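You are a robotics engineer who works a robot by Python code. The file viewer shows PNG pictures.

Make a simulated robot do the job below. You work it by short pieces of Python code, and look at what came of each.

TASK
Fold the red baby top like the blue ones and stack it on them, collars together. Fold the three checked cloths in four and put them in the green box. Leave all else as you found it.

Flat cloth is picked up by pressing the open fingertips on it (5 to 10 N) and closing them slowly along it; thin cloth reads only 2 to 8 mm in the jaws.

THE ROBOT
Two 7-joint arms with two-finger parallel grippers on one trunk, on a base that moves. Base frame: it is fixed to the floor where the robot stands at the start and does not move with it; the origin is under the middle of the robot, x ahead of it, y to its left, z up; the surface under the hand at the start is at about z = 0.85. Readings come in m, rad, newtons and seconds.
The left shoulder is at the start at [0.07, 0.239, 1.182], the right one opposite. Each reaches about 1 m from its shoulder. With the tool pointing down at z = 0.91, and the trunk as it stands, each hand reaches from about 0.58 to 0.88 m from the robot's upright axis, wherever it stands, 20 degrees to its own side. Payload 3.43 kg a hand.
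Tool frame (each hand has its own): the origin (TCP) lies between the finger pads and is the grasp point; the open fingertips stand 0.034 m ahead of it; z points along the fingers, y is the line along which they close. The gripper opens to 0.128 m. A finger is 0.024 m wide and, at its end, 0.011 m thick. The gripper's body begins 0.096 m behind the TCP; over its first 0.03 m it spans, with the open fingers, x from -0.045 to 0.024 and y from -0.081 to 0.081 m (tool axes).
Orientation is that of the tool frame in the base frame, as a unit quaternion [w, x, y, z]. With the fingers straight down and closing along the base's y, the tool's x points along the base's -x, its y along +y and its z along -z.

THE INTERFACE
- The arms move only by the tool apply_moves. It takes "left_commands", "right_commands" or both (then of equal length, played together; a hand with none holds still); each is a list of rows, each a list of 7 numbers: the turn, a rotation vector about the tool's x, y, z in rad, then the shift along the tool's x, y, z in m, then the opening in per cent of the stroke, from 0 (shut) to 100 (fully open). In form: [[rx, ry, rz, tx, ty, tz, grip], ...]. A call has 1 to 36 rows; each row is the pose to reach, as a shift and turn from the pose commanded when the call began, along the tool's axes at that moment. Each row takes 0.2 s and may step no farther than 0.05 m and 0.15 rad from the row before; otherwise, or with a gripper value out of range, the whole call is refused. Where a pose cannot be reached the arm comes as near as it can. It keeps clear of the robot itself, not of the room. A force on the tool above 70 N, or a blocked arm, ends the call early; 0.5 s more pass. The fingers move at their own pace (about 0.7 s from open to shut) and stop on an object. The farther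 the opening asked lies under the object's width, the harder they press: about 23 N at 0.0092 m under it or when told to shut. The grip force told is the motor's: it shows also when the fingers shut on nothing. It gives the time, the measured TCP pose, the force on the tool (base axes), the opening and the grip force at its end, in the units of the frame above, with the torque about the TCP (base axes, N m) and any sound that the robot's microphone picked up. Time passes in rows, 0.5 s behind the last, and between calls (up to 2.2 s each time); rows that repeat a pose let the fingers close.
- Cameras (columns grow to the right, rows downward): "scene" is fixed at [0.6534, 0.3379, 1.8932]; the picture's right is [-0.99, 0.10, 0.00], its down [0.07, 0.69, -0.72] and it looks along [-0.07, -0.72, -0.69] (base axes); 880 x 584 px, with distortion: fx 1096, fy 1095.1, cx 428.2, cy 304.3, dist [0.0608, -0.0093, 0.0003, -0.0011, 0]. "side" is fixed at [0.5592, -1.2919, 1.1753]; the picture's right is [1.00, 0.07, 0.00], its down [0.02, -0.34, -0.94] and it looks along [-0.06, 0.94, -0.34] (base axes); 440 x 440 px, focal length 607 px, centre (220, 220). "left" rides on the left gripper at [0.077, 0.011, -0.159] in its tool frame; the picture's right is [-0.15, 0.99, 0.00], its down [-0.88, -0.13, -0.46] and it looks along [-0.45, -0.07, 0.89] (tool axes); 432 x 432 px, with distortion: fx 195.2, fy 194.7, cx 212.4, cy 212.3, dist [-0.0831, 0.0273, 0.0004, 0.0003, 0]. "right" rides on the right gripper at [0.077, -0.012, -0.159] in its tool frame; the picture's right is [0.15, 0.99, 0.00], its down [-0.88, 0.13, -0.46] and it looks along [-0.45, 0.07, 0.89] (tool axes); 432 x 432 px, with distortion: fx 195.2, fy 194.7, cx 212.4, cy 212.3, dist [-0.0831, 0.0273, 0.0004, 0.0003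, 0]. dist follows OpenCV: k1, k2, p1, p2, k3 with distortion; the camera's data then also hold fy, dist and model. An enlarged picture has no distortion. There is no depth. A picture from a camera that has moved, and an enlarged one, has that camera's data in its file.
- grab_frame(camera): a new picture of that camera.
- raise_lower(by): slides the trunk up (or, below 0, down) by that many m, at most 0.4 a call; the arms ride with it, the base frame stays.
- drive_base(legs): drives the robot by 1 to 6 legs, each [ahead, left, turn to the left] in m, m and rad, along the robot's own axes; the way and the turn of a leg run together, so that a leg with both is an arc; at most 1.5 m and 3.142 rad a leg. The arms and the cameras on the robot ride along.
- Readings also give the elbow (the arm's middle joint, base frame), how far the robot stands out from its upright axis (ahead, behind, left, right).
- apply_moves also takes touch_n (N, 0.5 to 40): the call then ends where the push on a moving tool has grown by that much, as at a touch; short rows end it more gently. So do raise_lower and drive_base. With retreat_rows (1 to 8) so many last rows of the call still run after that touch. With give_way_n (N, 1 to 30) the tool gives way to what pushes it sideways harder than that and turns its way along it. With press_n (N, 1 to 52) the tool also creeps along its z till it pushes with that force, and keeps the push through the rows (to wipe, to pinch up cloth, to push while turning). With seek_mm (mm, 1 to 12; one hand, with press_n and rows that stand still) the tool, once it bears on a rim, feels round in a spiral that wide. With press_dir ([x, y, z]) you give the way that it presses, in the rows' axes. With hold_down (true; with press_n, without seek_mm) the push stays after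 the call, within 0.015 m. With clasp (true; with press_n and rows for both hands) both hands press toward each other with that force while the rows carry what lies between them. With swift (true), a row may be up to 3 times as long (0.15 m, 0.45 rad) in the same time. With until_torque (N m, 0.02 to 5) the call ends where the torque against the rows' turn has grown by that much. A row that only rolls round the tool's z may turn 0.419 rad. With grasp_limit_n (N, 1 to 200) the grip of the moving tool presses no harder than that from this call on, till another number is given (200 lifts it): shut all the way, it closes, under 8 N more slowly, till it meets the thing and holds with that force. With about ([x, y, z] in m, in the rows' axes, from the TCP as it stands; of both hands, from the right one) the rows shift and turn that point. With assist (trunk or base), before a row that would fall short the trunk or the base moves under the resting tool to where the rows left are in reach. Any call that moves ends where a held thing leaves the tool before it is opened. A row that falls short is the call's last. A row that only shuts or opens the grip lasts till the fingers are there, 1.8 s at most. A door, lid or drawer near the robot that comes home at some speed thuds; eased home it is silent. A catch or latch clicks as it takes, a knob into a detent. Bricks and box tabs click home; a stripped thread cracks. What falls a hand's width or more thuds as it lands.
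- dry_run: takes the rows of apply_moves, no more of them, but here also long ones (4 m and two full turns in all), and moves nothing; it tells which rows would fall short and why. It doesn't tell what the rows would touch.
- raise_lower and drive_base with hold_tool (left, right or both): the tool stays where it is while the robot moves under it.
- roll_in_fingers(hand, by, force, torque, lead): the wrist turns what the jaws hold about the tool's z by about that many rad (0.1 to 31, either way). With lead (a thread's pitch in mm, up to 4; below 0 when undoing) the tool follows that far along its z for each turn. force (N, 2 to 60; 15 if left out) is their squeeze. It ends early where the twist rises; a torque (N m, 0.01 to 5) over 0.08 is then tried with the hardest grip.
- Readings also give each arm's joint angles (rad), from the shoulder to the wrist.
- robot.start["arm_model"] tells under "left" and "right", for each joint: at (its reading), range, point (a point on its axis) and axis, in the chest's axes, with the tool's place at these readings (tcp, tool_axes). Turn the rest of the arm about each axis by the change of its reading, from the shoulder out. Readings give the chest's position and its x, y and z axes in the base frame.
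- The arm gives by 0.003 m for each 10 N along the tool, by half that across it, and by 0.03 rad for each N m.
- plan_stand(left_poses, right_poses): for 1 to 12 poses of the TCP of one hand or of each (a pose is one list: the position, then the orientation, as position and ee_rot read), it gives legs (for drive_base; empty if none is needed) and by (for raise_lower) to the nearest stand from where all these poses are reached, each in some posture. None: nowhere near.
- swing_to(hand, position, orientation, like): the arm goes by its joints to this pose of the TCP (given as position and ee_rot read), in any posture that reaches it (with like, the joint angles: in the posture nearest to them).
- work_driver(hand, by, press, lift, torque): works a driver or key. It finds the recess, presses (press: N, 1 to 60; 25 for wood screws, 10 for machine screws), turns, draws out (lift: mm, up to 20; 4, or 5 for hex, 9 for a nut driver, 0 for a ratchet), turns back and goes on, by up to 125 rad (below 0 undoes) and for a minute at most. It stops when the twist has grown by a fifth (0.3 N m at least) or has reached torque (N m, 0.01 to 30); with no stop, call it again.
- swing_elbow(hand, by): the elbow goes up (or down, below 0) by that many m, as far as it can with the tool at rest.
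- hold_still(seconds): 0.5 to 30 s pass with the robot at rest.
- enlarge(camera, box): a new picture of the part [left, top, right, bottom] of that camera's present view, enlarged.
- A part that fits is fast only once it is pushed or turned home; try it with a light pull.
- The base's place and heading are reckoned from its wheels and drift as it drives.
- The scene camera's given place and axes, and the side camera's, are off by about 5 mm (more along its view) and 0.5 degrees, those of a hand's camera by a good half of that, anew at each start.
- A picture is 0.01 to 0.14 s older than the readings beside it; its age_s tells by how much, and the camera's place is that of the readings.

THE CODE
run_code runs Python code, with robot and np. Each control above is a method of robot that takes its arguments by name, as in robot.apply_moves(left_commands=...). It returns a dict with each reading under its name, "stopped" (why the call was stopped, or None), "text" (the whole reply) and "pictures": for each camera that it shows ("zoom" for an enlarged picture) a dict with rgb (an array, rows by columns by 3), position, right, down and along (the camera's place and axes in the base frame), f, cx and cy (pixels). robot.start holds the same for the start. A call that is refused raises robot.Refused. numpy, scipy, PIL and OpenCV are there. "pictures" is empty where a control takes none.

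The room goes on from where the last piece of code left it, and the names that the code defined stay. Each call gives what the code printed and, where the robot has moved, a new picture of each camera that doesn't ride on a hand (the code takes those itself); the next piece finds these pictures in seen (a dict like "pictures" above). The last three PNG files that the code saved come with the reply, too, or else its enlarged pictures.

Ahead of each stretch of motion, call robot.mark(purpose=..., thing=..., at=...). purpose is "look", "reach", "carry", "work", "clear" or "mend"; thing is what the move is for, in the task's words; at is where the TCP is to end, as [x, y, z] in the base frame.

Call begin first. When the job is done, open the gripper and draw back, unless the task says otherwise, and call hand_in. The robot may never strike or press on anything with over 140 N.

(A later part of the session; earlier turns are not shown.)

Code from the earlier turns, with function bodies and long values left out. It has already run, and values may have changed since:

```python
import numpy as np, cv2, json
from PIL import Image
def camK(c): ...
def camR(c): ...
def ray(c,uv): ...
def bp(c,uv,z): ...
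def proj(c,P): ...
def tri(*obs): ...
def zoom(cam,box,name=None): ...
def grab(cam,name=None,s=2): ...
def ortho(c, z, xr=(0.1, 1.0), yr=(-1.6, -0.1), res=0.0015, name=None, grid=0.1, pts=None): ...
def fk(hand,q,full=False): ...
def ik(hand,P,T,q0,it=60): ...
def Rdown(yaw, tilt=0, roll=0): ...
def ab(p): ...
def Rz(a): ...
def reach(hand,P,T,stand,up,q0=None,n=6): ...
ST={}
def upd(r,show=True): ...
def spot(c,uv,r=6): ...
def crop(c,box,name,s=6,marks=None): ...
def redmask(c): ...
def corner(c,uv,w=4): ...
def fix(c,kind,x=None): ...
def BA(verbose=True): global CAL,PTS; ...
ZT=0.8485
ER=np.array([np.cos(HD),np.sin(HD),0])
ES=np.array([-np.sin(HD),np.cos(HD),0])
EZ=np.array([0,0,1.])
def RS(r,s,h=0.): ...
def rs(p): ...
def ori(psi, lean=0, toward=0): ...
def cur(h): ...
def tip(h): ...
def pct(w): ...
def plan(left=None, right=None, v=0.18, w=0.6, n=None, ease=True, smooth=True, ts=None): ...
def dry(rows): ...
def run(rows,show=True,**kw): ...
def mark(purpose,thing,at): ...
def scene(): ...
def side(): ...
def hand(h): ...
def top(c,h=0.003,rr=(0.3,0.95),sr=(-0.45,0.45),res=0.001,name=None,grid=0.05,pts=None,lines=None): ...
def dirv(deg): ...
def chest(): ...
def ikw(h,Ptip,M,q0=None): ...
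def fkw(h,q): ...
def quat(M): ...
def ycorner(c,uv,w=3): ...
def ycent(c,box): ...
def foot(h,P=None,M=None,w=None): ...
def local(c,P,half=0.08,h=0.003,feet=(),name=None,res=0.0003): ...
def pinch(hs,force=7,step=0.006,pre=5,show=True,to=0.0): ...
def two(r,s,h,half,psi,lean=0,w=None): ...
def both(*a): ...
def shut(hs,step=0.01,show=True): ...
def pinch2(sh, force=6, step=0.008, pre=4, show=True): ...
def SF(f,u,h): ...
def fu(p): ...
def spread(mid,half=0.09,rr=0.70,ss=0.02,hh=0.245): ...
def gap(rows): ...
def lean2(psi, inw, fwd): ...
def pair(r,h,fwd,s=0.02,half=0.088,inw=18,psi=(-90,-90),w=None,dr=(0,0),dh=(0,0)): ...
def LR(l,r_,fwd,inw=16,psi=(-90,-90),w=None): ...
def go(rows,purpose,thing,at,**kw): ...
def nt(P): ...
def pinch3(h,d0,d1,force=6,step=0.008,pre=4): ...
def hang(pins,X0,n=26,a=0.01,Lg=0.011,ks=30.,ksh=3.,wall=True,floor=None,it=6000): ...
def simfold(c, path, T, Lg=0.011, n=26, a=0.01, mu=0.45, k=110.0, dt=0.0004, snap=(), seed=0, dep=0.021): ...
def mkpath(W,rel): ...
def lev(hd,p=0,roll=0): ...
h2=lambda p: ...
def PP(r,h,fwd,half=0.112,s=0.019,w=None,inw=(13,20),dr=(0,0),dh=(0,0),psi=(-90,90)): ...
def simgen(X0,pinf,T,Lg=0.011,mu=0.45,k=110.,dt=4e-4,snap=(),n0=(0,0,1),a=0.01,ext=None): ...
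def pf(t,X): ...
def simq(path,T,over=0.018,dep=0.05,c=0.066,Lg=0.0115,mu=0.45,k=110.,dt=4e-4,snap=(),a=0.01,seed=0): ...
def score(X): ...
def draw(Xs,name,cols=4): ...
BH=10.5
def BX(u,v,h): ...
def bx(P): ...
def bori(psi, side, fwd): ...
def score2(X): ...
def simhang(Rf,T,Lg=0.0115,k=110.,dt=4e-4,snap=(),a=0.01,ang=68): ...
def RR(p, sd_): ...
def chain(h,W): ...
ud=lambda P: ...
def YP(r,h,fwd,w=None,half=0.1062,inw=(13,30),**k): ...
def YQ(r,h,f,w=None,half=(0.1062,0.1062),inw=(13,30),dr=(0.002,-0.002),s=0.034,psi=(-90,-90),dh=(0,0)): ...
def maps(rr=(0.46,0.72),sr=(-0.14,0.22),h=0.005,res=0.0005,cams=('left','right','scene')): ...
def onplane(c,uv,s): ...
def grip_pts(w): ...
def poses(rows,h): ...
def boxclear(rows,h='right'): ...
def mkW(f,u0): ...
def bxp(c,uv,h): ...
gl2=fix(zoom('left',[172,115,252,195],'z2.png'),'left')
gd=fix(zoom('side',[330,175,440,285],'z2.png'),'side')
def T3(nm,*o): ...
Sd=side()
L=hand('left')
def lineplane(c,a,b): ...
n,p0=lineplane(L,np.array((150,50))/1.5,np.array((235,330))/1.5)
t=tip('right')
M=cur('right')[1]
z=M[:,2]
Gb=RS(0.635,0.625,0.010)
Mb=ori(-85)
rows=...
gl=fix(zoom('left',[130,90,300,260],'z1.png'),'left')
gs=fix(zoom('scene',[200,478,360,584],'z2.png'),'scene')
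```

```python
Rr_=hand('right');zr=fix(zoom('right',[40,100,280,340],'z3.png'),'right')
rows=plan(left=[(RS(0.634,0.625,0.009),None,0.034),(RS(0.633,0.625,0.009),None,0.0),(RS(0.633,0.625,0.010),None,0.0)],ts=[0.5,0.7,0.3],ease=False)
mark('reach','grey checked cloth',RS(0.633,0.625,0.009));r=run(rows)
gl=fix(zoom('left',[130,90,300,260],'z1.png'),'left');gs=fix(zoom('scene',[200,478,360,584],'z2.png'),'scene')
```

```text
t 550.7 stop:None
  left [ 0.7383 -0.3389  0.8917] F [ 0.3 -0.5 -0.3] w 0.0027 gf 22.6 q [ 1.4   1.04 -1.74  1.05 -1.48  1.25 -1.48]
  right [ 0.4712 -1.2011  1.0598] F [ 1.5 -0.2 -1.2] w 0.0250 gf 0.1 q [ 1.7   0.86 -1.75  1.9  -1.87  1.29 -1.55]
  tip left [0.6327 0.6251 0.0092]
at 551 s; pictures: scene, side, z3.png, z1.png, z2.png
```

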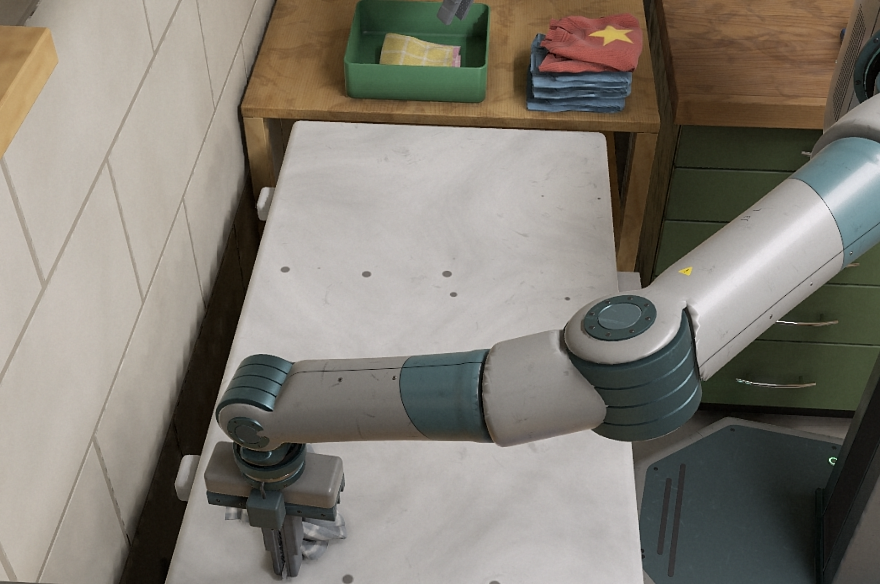

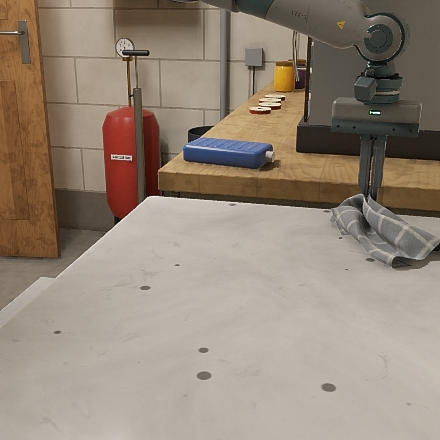

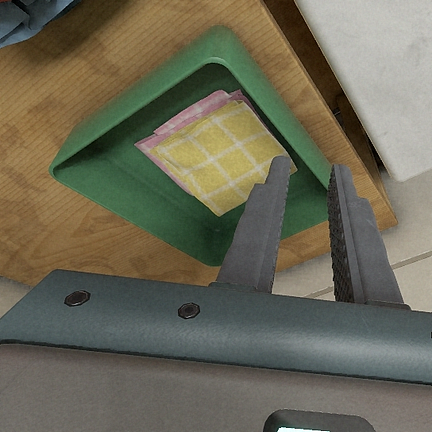

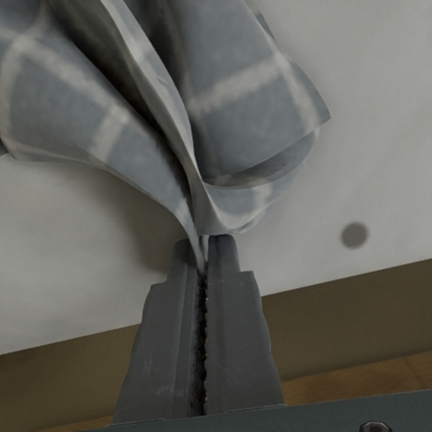

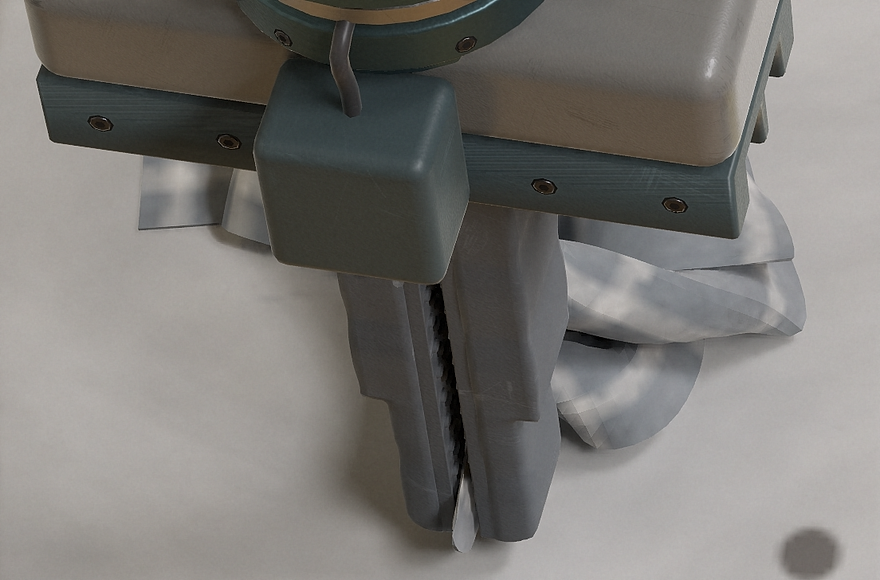

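```python
def wristu(rows,h):
    T,Mi,w=poses(rows,h);Wp=T-0.33*Mi[:,:,2];q=rs(Wp);u=np.array([ud(x) for x in Wp]);bad=(q[:,2]>0.62)
    print(h,'wrist u max when high',u[bad].max().round(3) if bad.any() else None)
rows=plan(left=[(RS(0.634,0.60,0.12),ori(-85),0),(RS(0.60,0.50,0.26),ori(-86),0),(RS(0.53,0.32,0.325),ori(-88),0),(RS(0.52,0.12,0.43),ori(-90),0)],
          right=[(RS(0.645,-0.245,0.195),lev(130,60),0.03),(RS(0.585,-0.195,0.21),lev(105,42),0.03),(RS(0.52,-0.135,0.215),lev(80,22),0.03),(RS(0.465,-0.065,0.215),lev(62,5),0.03)],ts=[1.1,1.3,1.4,1.6])
wristu(rows,'left');boxclear(rows);d=dry(rows)
```

```text
left wrist u max when high 0.635
box [0.103 0.108 0.111 0.113 0.116 0.12  0.124 0.129 0.134 0.14  0.147 0.155
 0.163 0.171 0.178 0.182 0.184 0.18  0.176 0.172 0.168 0.165 0.163 0.164
 0.166 0.17  0.174 0.179 0.185 0.191 0.198 0.206 0.212 0.216]
stack 0.083
rows 34 | every row is in reach
at 551 s; pictures: scene, side
```

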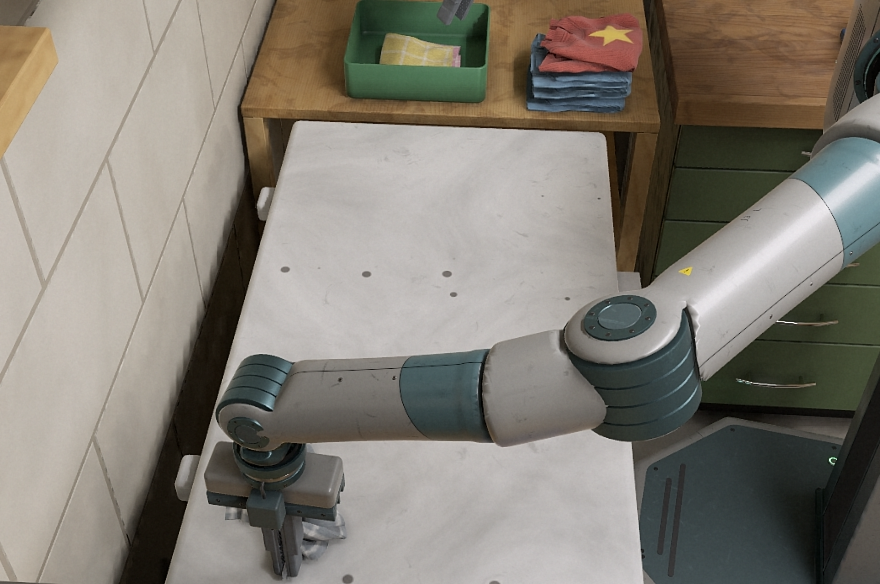

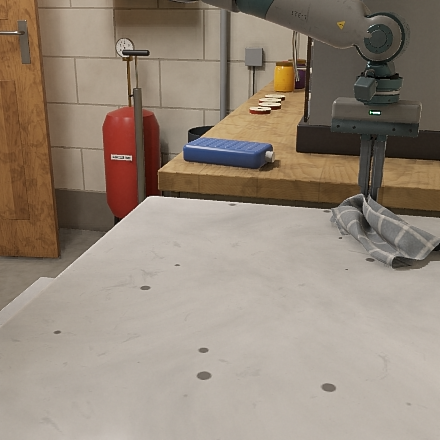

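```python
rows=plan(left=[(RS(0.63,0.60,0.115),ori(-85),0),(RS(0.585,0.50,0.232),ori(-86),0),(RS(0.518,0.33,0.298),ori(-88),0),(RS(0.515,0.12,0.43),ori(-90),0)],
          right=[(RS(0.645,-0.245,0.195),lev(130,60),0.03),(RS(0.585,-0.195,0.21),lev(105,42),0.03),(RS(0.52,-0.135,0.215),lev(80,22),0.03),(RS(0.46,-0.06,0.215),lev(62,5),0.03)],ts=[1.1,1.2,1.3,1.7])
wristu(rows,'left')
r=go(rows,'carry','grey checked cloth',RS(0.515,0.12,0.43));print('leant' in r['text'])
L=hand('left');Rr_=hand('right')
Image.fromarray(np.hstack([cv2.resize(L['rgb'],(800,800),interpolation=cv2.INTER_CUBIC),cv2.resize(Rr_['rgb'],(800,800),interpolation=cv2.INTER_CUBIC)])).save('b.png')
```

```text
left wrist u max when high 0.57
rows 33 | every row is in reach
t 558.7 stop:None
  left [ 0.4577 -0.7761  1.3115] F [ 0.   0.4 -1.2] w 0.0027 gf 22.6 q [ 2.09  0.54 -1.52  1.81 -1.06  1.76 -0.25]
  right [ 0.3237 -0.9504  1.0648] F [-0.3 -3.4  1.9] w 0.0281 gf 0.1 q [ 1.01  1.13 -1.66  2.46 -0.88 -0.33 -1.28]
  tip left [0.5128 0.1197 0.429 ]
  tip right [ 0.4601 -0.0593  0.2133]
False
at 559 s; pictures: scene, side, b.png
```

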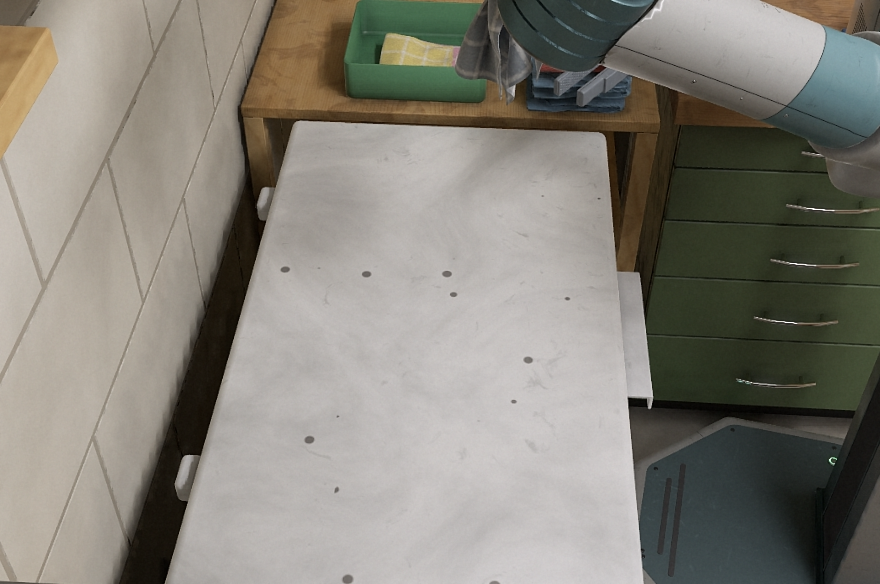

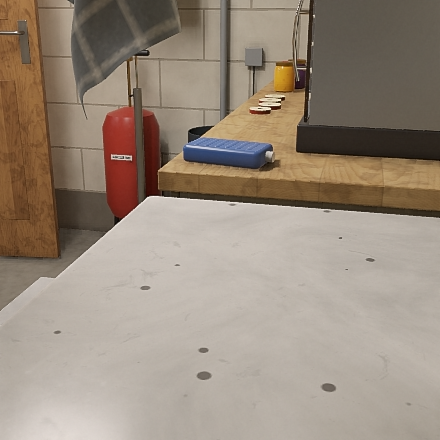

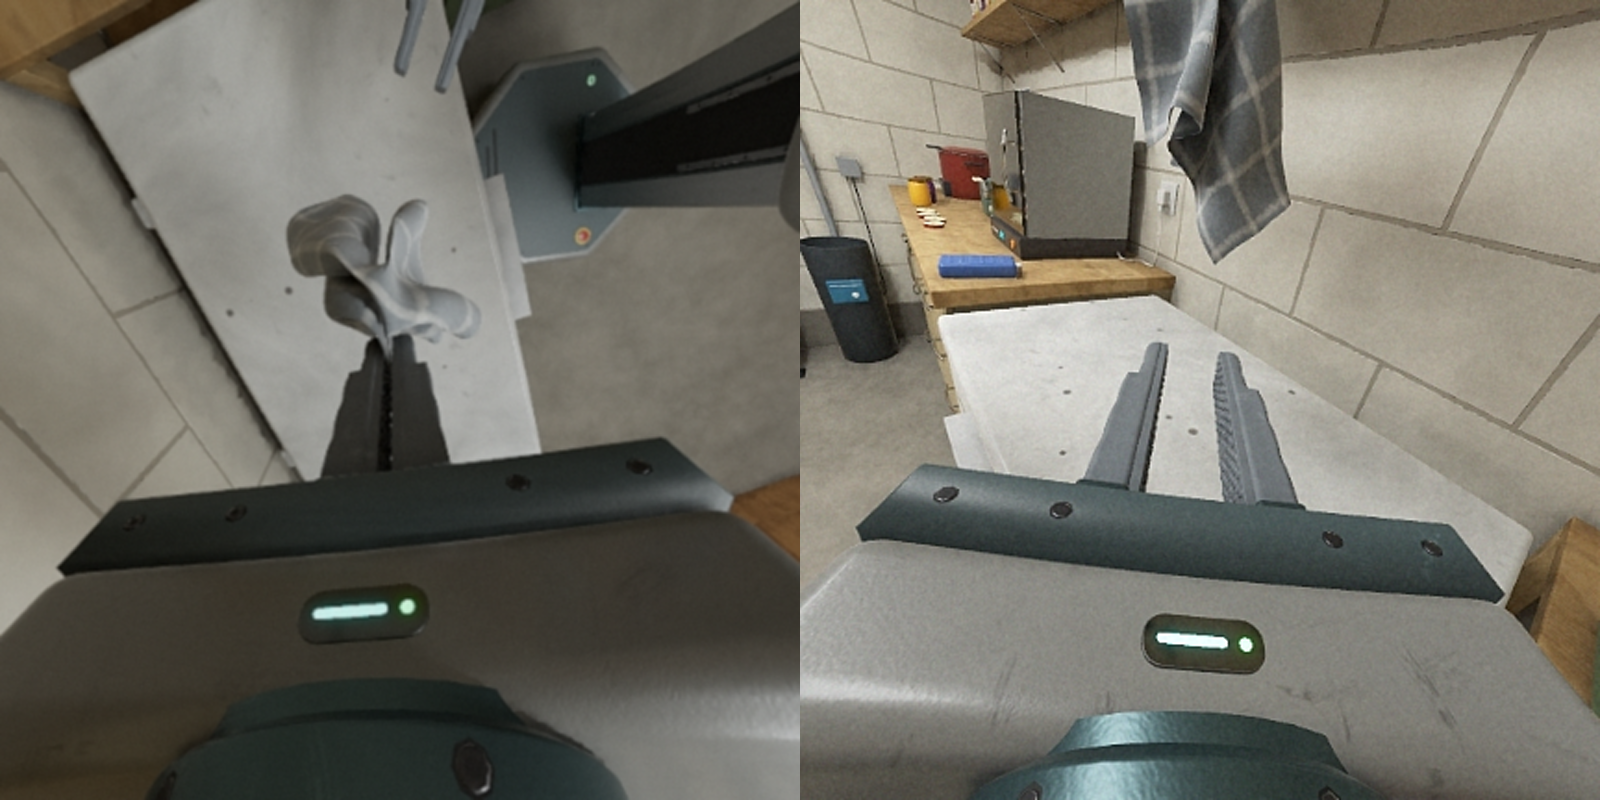

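```python
zr=fix(zoom('right',[140,0,300,160],'z1.png'),'right');zl=fix(zoom('left',[145,85,275,215],'z2.png'),'left');zd=fix(zoom('side',[55,0,195,140],'t1.png'),'side');zs=fix(zoom('scene',[410,0,585,116],'z3.png'),'scene')
Image.fromarray(np.hstack([cv2.resize(c['rgb'],(648,648),interpolation=cv2.INTER_CUBIC) for c in (zr,zl,zd)])).save('b.png')
```

```text
at 559 s; pictures: t1.png, z3.png, b.png
```

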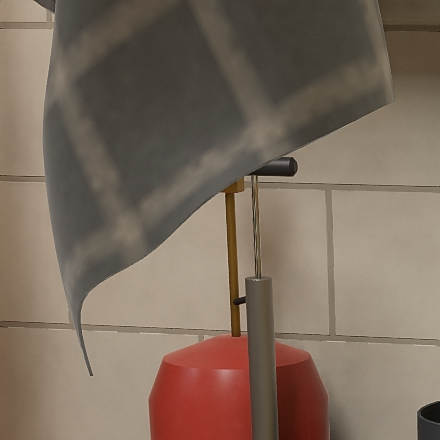

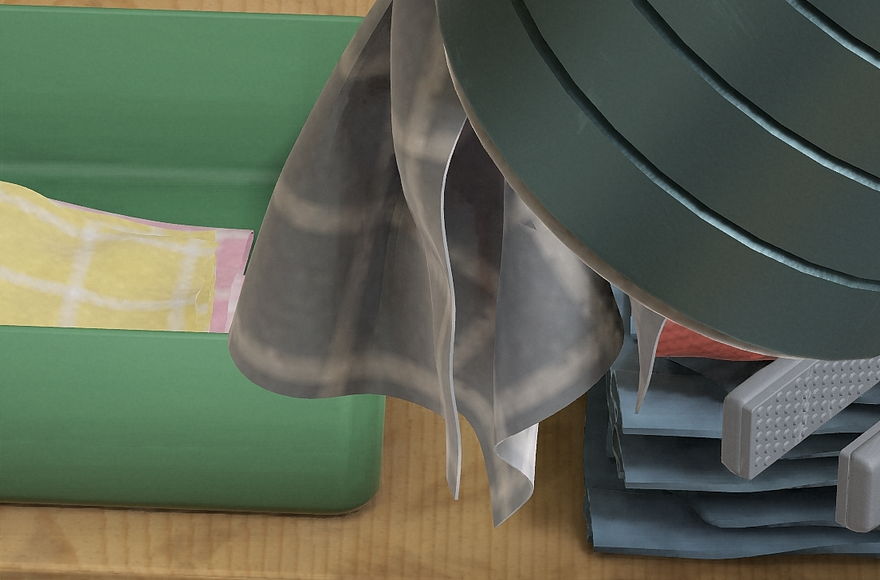

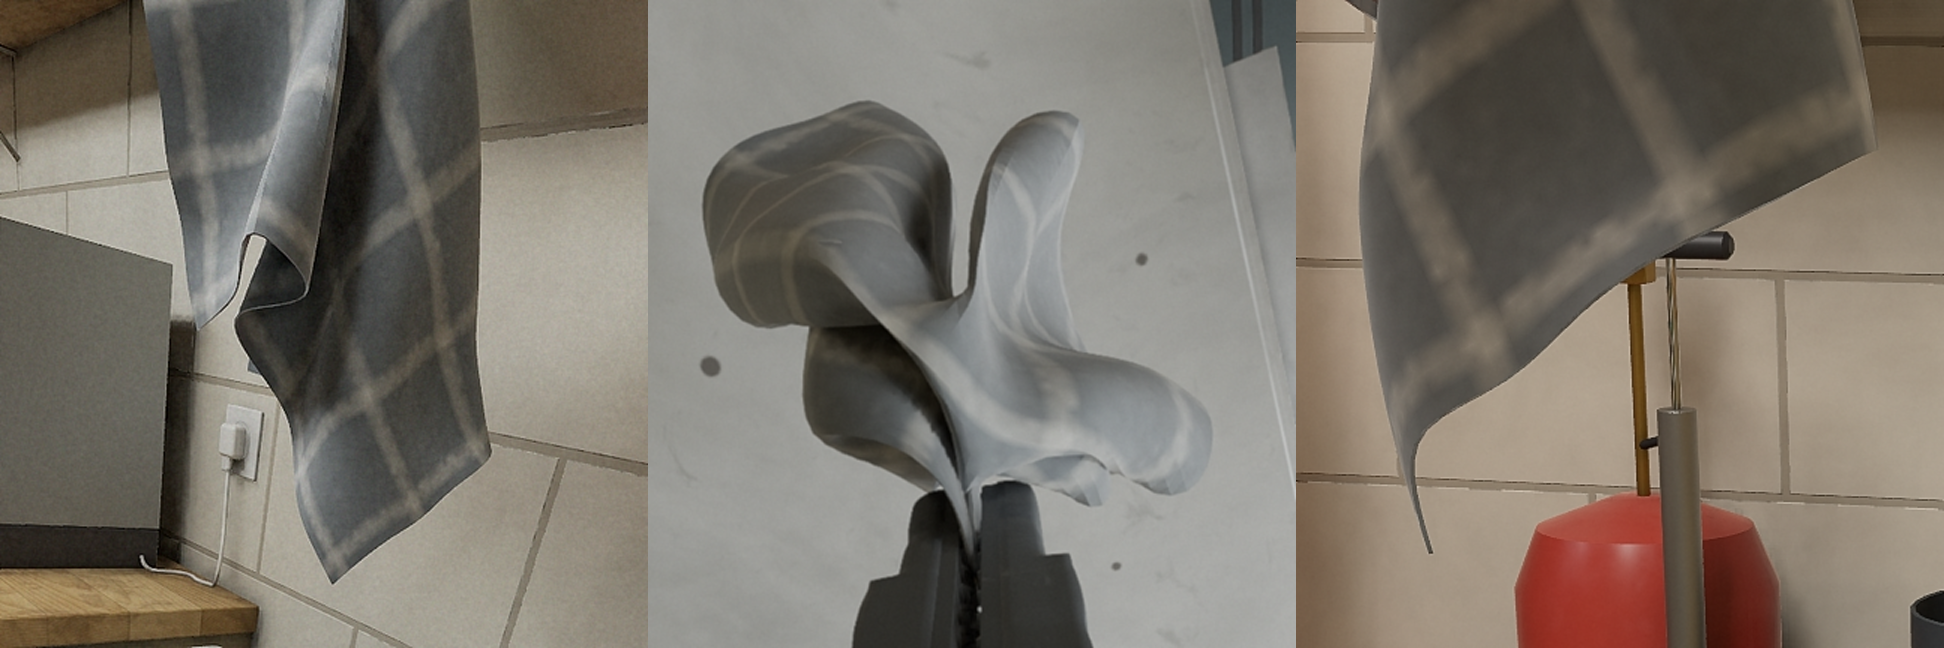

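```python
a=1/1.5
C1=T3('C1',(zr,(332*a,583*a)),(zd,(91,375)),(zs,(497,526)))
C2=T3('C2',(zr,(198*a,329*a)),(zs,(639,412)))
C3=T3('C3',(zr,(250*a,372*a)),(zs,(457,499)))
def curve_match(c1,pts,c2,poly):
    poly=np.array(poly,float);Q=np.concatenate([np.linspace(poly[i],poly[i+1],30) for i in range(len(poly)-1)])
    for uv in pts:
        E=[tri((c1,uv),(c2,q)) for q in Q];k=int(np.argmin([e[1][0] for e in E]));print(uv,rs(E[k][0]).round(4),E[k][1],Q[k].round())
print('edge 1');curve_match(zr,[(x*a,y*a) for x,y in [(360,558),(400,533),(440,500),(490,455)]],zs,[(497,526),(480,445),(440,408),(380,394),(300,398),(240,378),(230,340)])
print('edge 1 side');curve_match(zd,[(80,320),(90,290),(140,258),(230,182),(392,102)],zr,[(x*a,y*a) for x,y in [(332,583),(360,558),(400,533),(440,500),(490,455)]])
print('edge 2');curve_match(zr,[(x*a,y*a) for x,y in [(315,540),(297,480),(292,430),(270,380),(237,320)]],zs,[(497,526),(534,492),(520,470),(497,445),(540,422),(590,390),(622,345)])
```

```text
C1 [0.524  0.0387 0.2449] [0.0002, 0.0024, 0.0023]
C2 [0.4797 0.0924 0.3207] [0.0, 0.0]
C3 [0.517  0.1254 0.3108] [0.0002, 0.0002]
edge 1
(240.0, 372.0) [0.528  0.0285 0.2572] [0.0001, 0.0001] [485. 467.]
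(266.66666666666663, 355.3333333333333) [0.5401 0.0231 0.2682] [0.0001, 0.0001] [446. 413.]
(293.3333333333333, 333.3333333333333) [0.5691 0.0407 0.2791] [0.0, 0.0] [322. 397.]
(326.66666666666663, 303.3333333333333) [0.5927 0.0463 0.2966] [0.0011, 0.0011] [230. 340.]
edge 1 side
(80, 320) [0.5309 0.0305 0.2578] [0.0, 0.0] [243. 370.]
(90, 290) [0.538  0.0255 0.2654] [0.0, 0.0] [260. 359.]
(140, 258) [0.5496 0.0282 0.2724] [0.0, 0.0] [277. 347.]
(230, 182) [0.5706 0.0319 0.2883] [0.0001, 0.0001] [308. 320.]
(392, 102) [0.5984 0.052  0.3005] [0.0032, 0.0032] [327. 303.]
edge 2
(210.0, 360.0) [0.5134 0.0398 0.2602] [0.0, 0.0] [532. 489.]
(198.0, 320.0) [0.5128 0.0603 0.2779] [0.0, 0.0] [522. 473.]
(194.66666666666666, 286.66666666666663) [0.5157 0.0758 0.2939] [0.0, 0.0] [501. 449.]
(180.0, 253.33333333333331) [0.4943 0.0563 0.3089] [0.0, 0.0] [605. 368.]
(158.0, 213.33333333333331) [0.4898 0.0804 0.3254] [0.0, 0.0] [609. 364.]
at 559 s; pictures: none, as the robot has not moved
```

```python
for P,hd,p_ in [((0.52,0.04,0.26),60,-35),((0.52,0.04,0.26),40,-35),((0.52,0.04,0.26),80,-35),((0.52,0.10,0.30),70,-40),((0.52,0.10,0.30),50,-40),((0.55,0.05,0.30),60,-40),((0.55,0.05,0.30),80,-40)]:
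    P=RS(*P);Mx=lev(hd,p_);print(rs(P),hd,p_,'wrist',rs(P-0.33*Mx[:,2]).round(2),end=' ')
    chain('right',[(P-0.05*Mx[:,2],Mx),(P,Mx)])
print(ST['right_elbow'] if 'right_elbow' in ST else ST.keys())
print([ (j['range']) for j in robot.start['arm_model']['left']['joints']] if 'joints' in robot.start['arm_model']['left'] else robot.start['arm_model']['left'].keys())
```

```text
[0.52 0.04 0.26] 60 -35 wrist [ 0.38 -0.19  0.07] every row is in reach
[0.52 0.04 0.26] 40 -35 wrist [ 0.31 -0.13  0.07] every row is in reach
[0.52 0.04 0.26] 80 -35 wrist [ 0.47 -0.23  0.07] every row is in reach
[0.52 0.1  0.3 ] 70 -40 wrist [ 0.43 -0.14  0.09] every row is in reach
[0.52 0.1  0.3 ] 50 -40 wrist [ 0.36 -0.09  0.09] every row is in reach
[0.55 0.05 0.3 ] 60 -40 wrist [ 0.42 -0.17  0.09] every row is in reach
[0.55 0.05 0.3 ] 80 -40 wrist [ 0.51 -0.2   0.09] every row is in reach
[-0.036, -1.381, 1.165]
dict_keys(['at', 'range', 'point', 'axis', 'slides', 'tcp', 'tool_axes'])
at 559 s; pictures: scene, side
```

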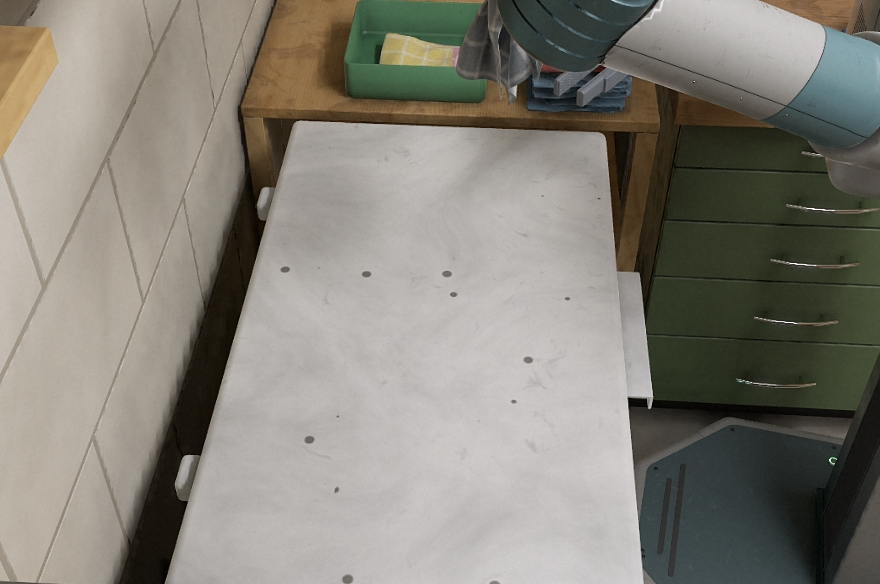

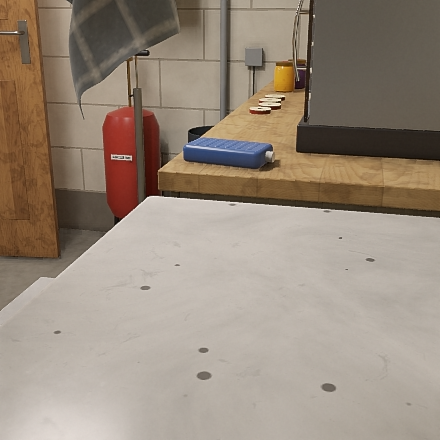

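```python
print(rs(np.array(ST['right_elbow'])),rs(np.array(ST['left_elbow'])),np.round(robot.start['arm_model']['left']['range'],2).tolist())
for P,Mx,nm in [((0.47,0.08,0.50),ori(6),'vert'),((0.47,0.08,0.50),lean2(6,-10,5),'lean'),((0.49,0.08,0.50),lean2(6,-12,10),'lean2')]:
    print(nm,end=' ');chain('left',[(RS(0.49,0.1,0.47),ori(-40)),(RS(*P),Mx)])
```

```text
[ 0.2477 -0.6148  0.3165] [0.4015 0.4314 0.6214] [[-1.15, 2.97], [-0.4, 2.57], [-2.57, 2.57], [0.03, 2.51], [-2.86, 2.86], [-2.01, 2.01], [-3.0, 3.0]]
vert every row is in reach
lean every row is in reach
lean2 every row is in reach
at 559 s; pictures: scene, side
```

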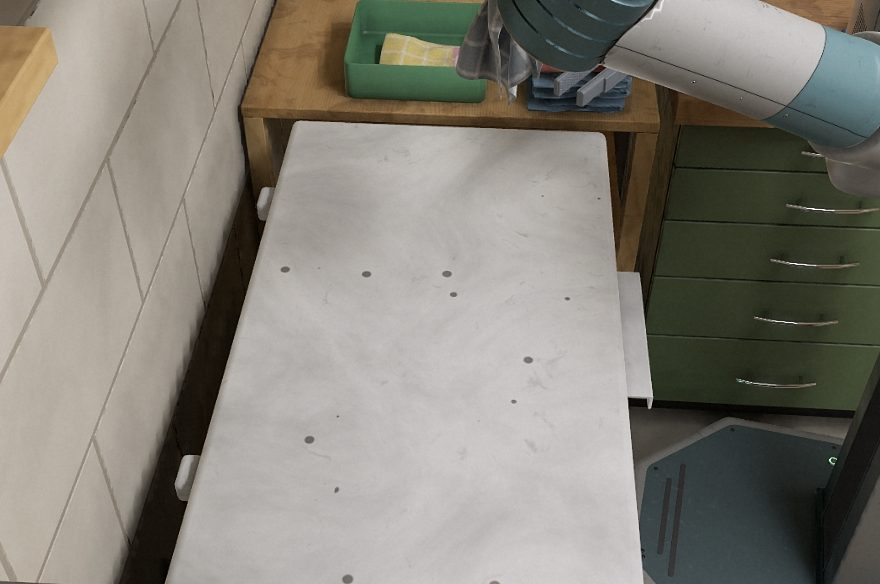

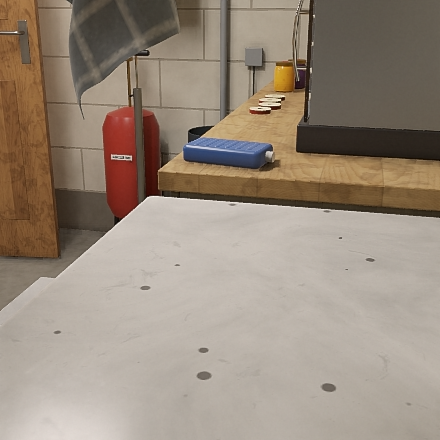

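```python
rows=plan(left=[(RS(0.488,0.088,0.47),ori(-38),0),(RS(0.47,0.06,0.496),ori(11),0)],
          right=[(RS(0.485,-0.01,0.255),lev(56,-12),0.03),(RS(0.513,0.046,0.303),lev(50,-28),0.03)],ts=[1.3,1.3])
wristu(rows,'left');boxclear(rows)
r=go(rows,'reach','grey checked cloth',RS(0.513,0.046,0.303));print('leant' in r['text'],rs(np.array(ST['right_elbow'])))
L=hand('left');Rr_=hand('right')
Image.fromarray(np.hstack([cv2.resize(L['rgb'],(800,800),interpolation=cv2.INTER_CUBIC),cv2.resize(Rr_['rgb'],(800,800),interpolation=cv2.INTER_CUBIC)])).save('b.png')
```

```text
left wrist u max when high 0.524
box [0.222 0.224 0.226 0.228 0.23  0.232 0.234 0.237 0.241 0.245 0.25  0.256
 0.263 0.268 0.271]
stack 0.085
rows 15 | every row is in reach
t 562.8 stop:None
  left [ 0.3974 -0.8178  1.3787] F [ 0.7 -0.5 -0.9] w 0.0023 gf 23.7 q [ 2.45  0.39 -1.82  1.73 -0.76  1.58  1.43]
  right [ 0.4075 -0.8614  1.1361] F [-0.5 -5.   3. ] w 0.0281 gf 0.0 q [ 0.69  0.64 -1.38  2.26 -1.39 -0.69 -1.15]
  tip left [0.4699 0.0605 0.4962]
  tip right [0.5132 0.0454 0.3036]
False [ 0.307  -0.4699  0.1545]
at 563 s; pictures: scene, side, b.png
```

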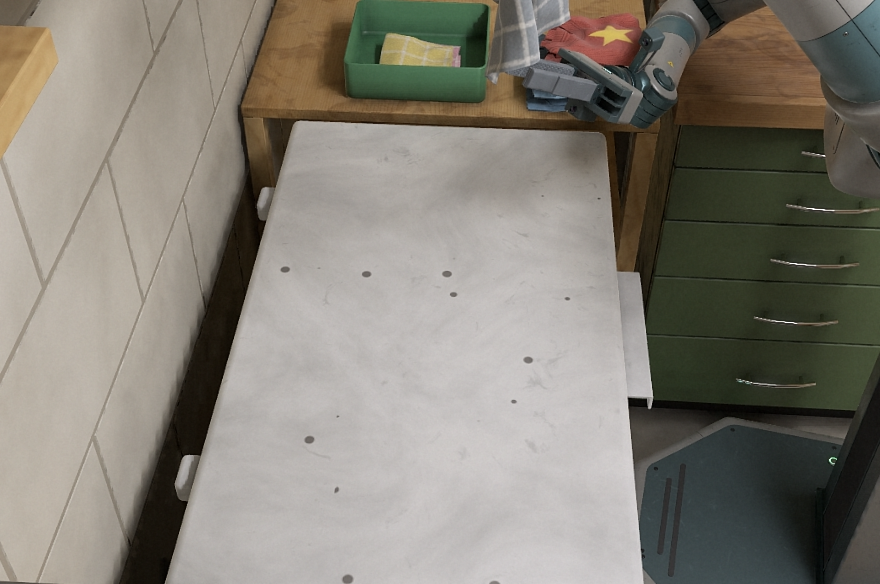

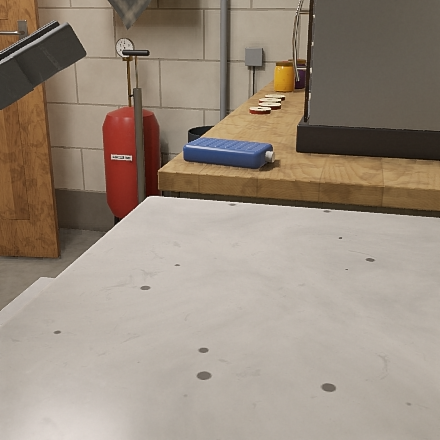

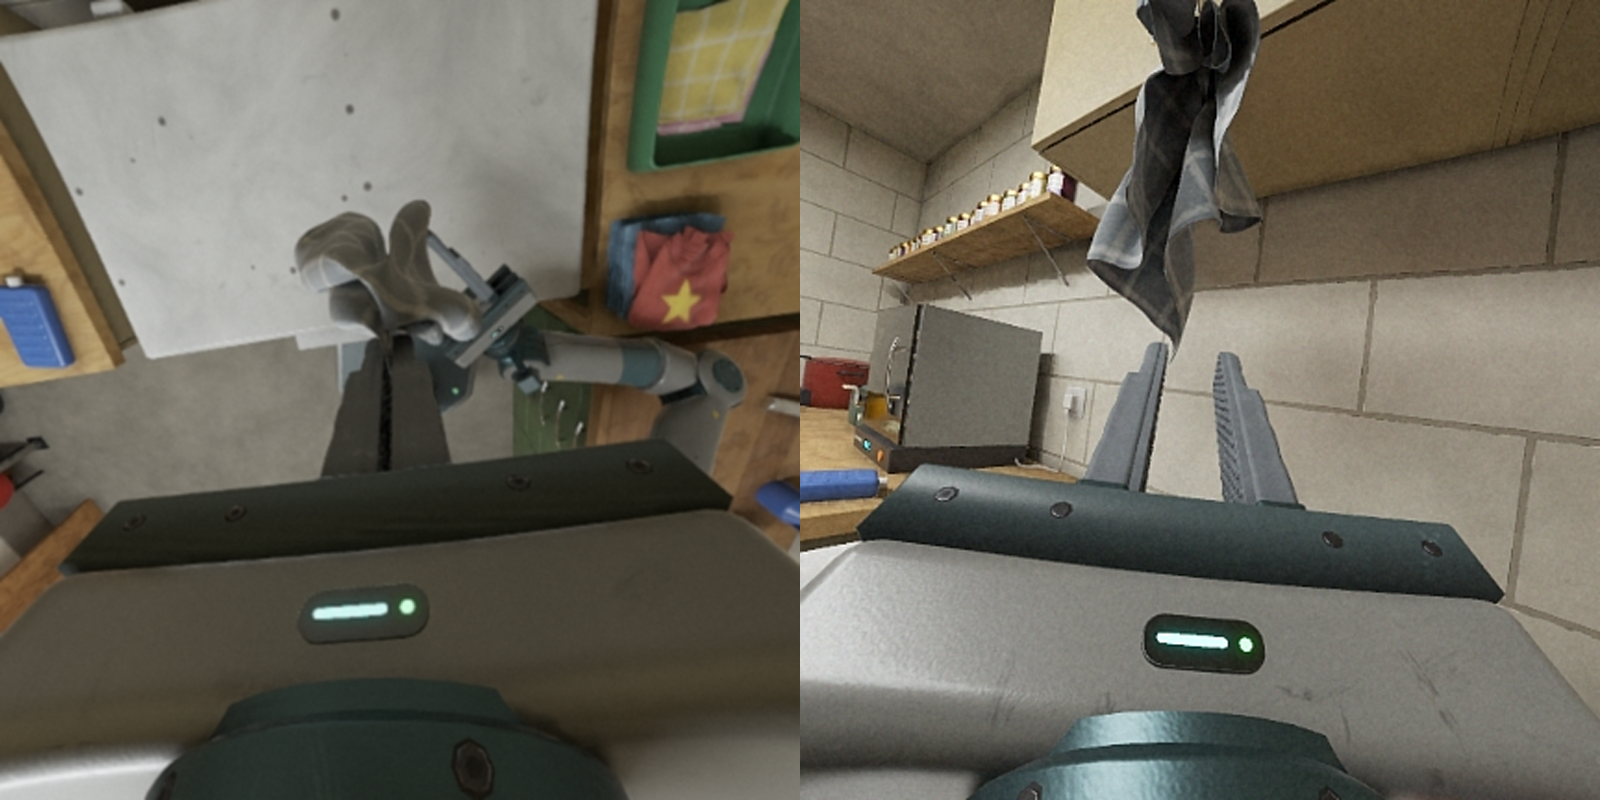

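```python
zr=fix(zoom('right',[140,95,260,215],'z1.png'),'right');zd=fix(zoom('side',[80,0,170,90],'z2.png'),'side');zs=fix(zoom('scene',[455,10,595,103],'z3.png'),'scene')
Image.fromarray(np.hstack([cv2.resize(c['rgb'],(864,864),interpolation=cv2.INTER_CUBIC) for c in (zr,zd)])).save('b.png')
```

```text
at 563 s; pictures: z2.png, z3.png, b.png
```

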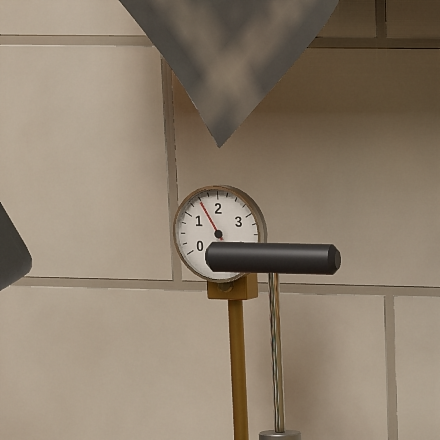

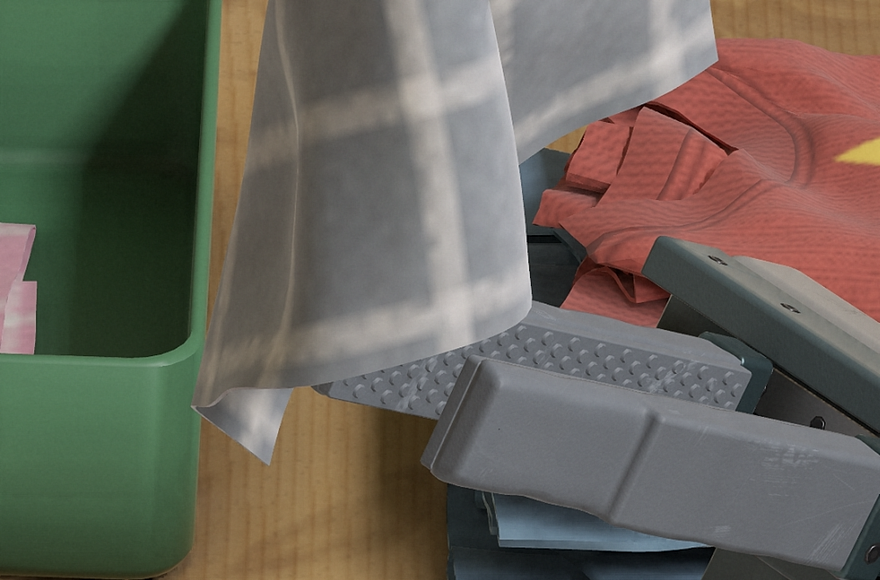

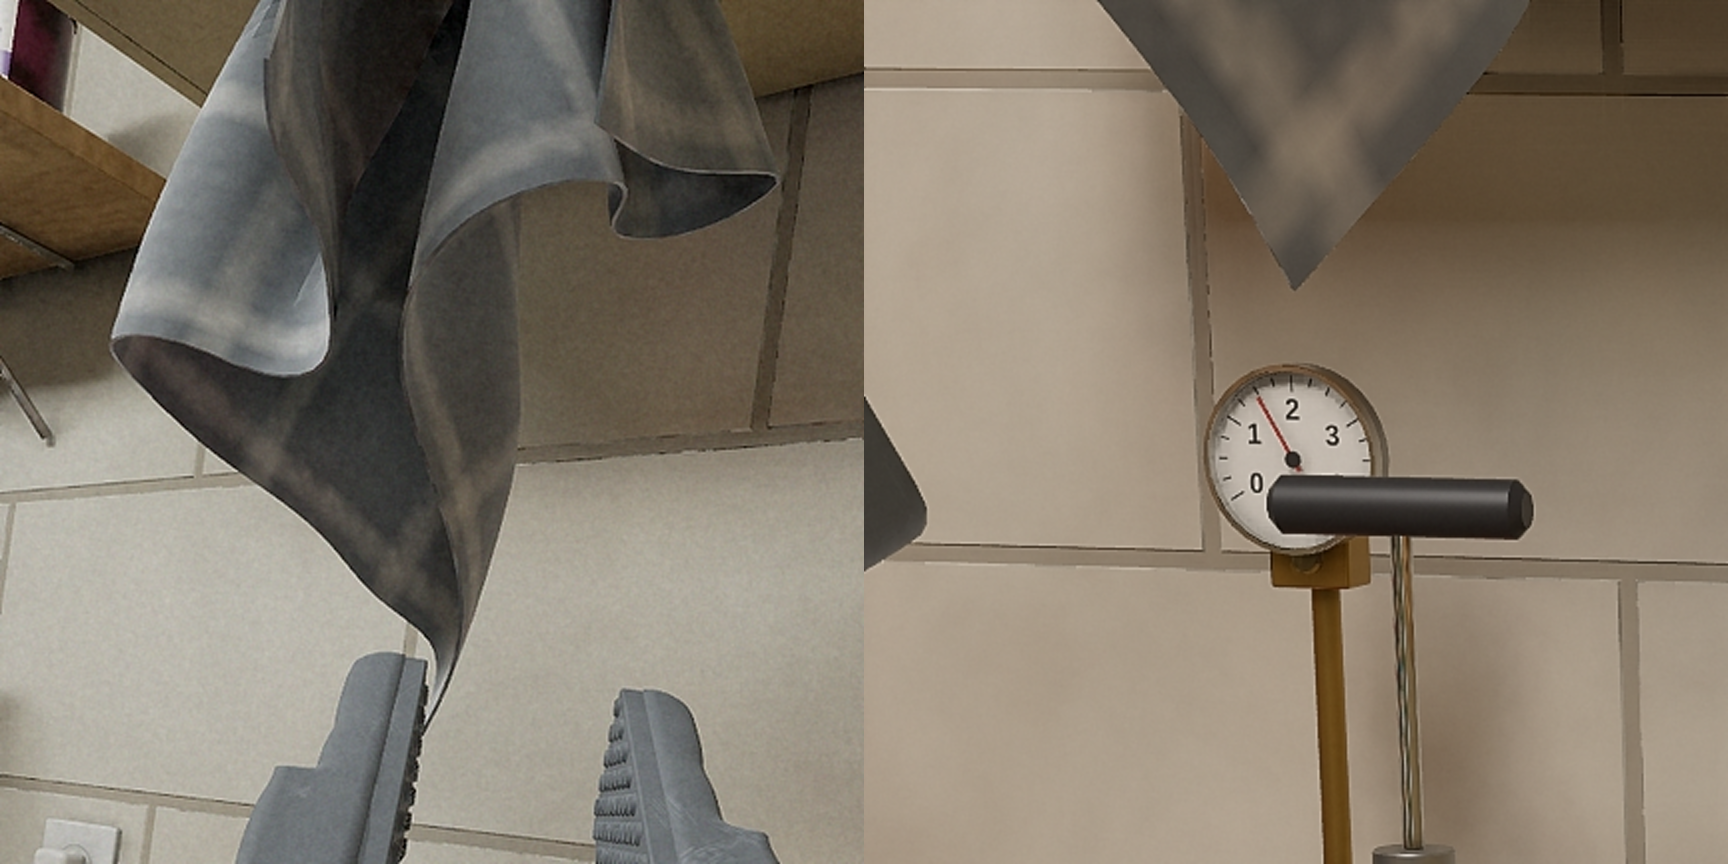

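```python
T=tip('right');M=cur('right')[1]
C1=T3('C1',(zr,(212.5,364)),(zd,(219,148)),(zs,(269,465)));print('tool',((C1-T)@M).round(4))
X=T3('C1 sd+sc',(zd,(219,148)),(zs,(269,465)));print(((X-T)@M).round(4))
def cm(c1,pts,c2,poly):
    poly=np.array(poly,float);Q=np.concatenate([np.linspace(poly[i],poly[i+1],40) for i in range(len(poly)-1)]);o=[]
    for uv in pts:
        E=[tri((c1,uv),(c2,q)) for q in Q];k=int(np.argmin([e[1][0] for e in E]));o.append(E[k][0]);print(uv,rs(E[k][0]).round(4),E[k][1],'tool',((E[k][0]-T)@M).round(4))
    return o
print('edge 2');e2=cm(zd,[(185,92),(150,40),(120,0)],zr,np.array([(425,728),(445,690),(460,640),(458,560),(435,480),(408,400),(405,300)])/2)
print('edge 1');e1=cm(zd,[(260,100),(300,52),(338,0)],zr,np.array([(425,728),(440,680),(432,645),(380,600),(320,530),(200,450)])/2)
```

```text
C1 [0.5307 0.088  0.3047] [0.0008, 0.003, 0.0024]
tool [-0.0198 -0.0142  0.0392]
C1 sd+sc [0.5315 0.0865 0.3039] [0.0027, 0.0027]
[-0.0201 -0.0126  0.0382]
edge 2
(185, 92) [0.53   0.0845 0.3108] [0.0, 0.0] tool [-0.0129 -0.0124  0.0393]
(150, 40) [0.5278 0.0793 0.3183] [0.0, 0.0] tool [-0.0037 -0.0107  0.0381]
(120, 0) [0.5251 0.0762 0.3238] [0.0001, 0.0001] tool [ 0.0031 -0.0108  0.037 ]
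edge 1
(260, 100) [0.5366 0.095  0.3093] [0.0, 0.0] tool [-0.02   -0.0142  0.0494]
(300, 52) [0.5415 0.0993 0.3163] [0.0, 0.0] tool [-0.0169 -0.0132  0.0584]
(338, 0) [0.5445 0.1062 0.3237] [0.0, 0.0] tool [-0.0138 -0.0154  0.0683]
at 563 s; pictures: none, as the robot has not moved
```

```python
D=M@np.array([-0.009,-0.0125,0.0615]);dl=-(D@ER)*ER-0.006*ES;dr_=D+dl;print(rs(T+D)-rs(T))
tl=tip('left');latv=-0.0125*M[:,1]
rows=plan(left=[(tl+0.45*dl,None,0),(tl+dl,None,0)],right=[(T+0.45*dl+latv+0.3*(D-latv),None,0.03),(T+dr_,None,0.03)],ts=[0.6,0.9])
r=go(rows,'reach','grey checked cloth',T+dr_);print('leant' in r['text'],rs(np.array(ST['right_elbow'])))
zr=fix(zoom('right',[150,120,270,240],'z1.png'),'right');zd=fix(zoom('side',[40,0,150,110],'z2.png'),'side');zs=fix(zoom('scene',[465,10,605,103],'z3.png'),'scene')
Image.fromarray(np.hstack([cv2.resize(c['rgb'],(700,700),interpolation=cv2.INTER_CUBIC) for c in (zr,zd)])).save('b.png')
```

```text
[0.0283 0.0527 0.0211]
rows 9 | every row is in reach
t 565.9 stop:None
  left [ 0.3685 -0.8137  1.3784] F [ 0.  -0.2 -1.4] w 0.0023 gf 23.2 q [ 2.48  0.39 -1.8   1.8  -0.74  1.56  1.49]
  right [ 0.4229 -0.8168  1.1571] F [-0.8 -5.1  3.3] w 0.0281 gf 0.0 q [ 0.73  0.51 -1.38  2.25 -1.22 -0.71 -1.34]
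  tip left [0.4413 0.0547 0.4959]
  tip right [0.5129 0.0926 0.3246]
False [ 0.3347 -0.422   0.1445]
at 566 s; pictures: scene, side, z2.png, z3.png, b.png
```

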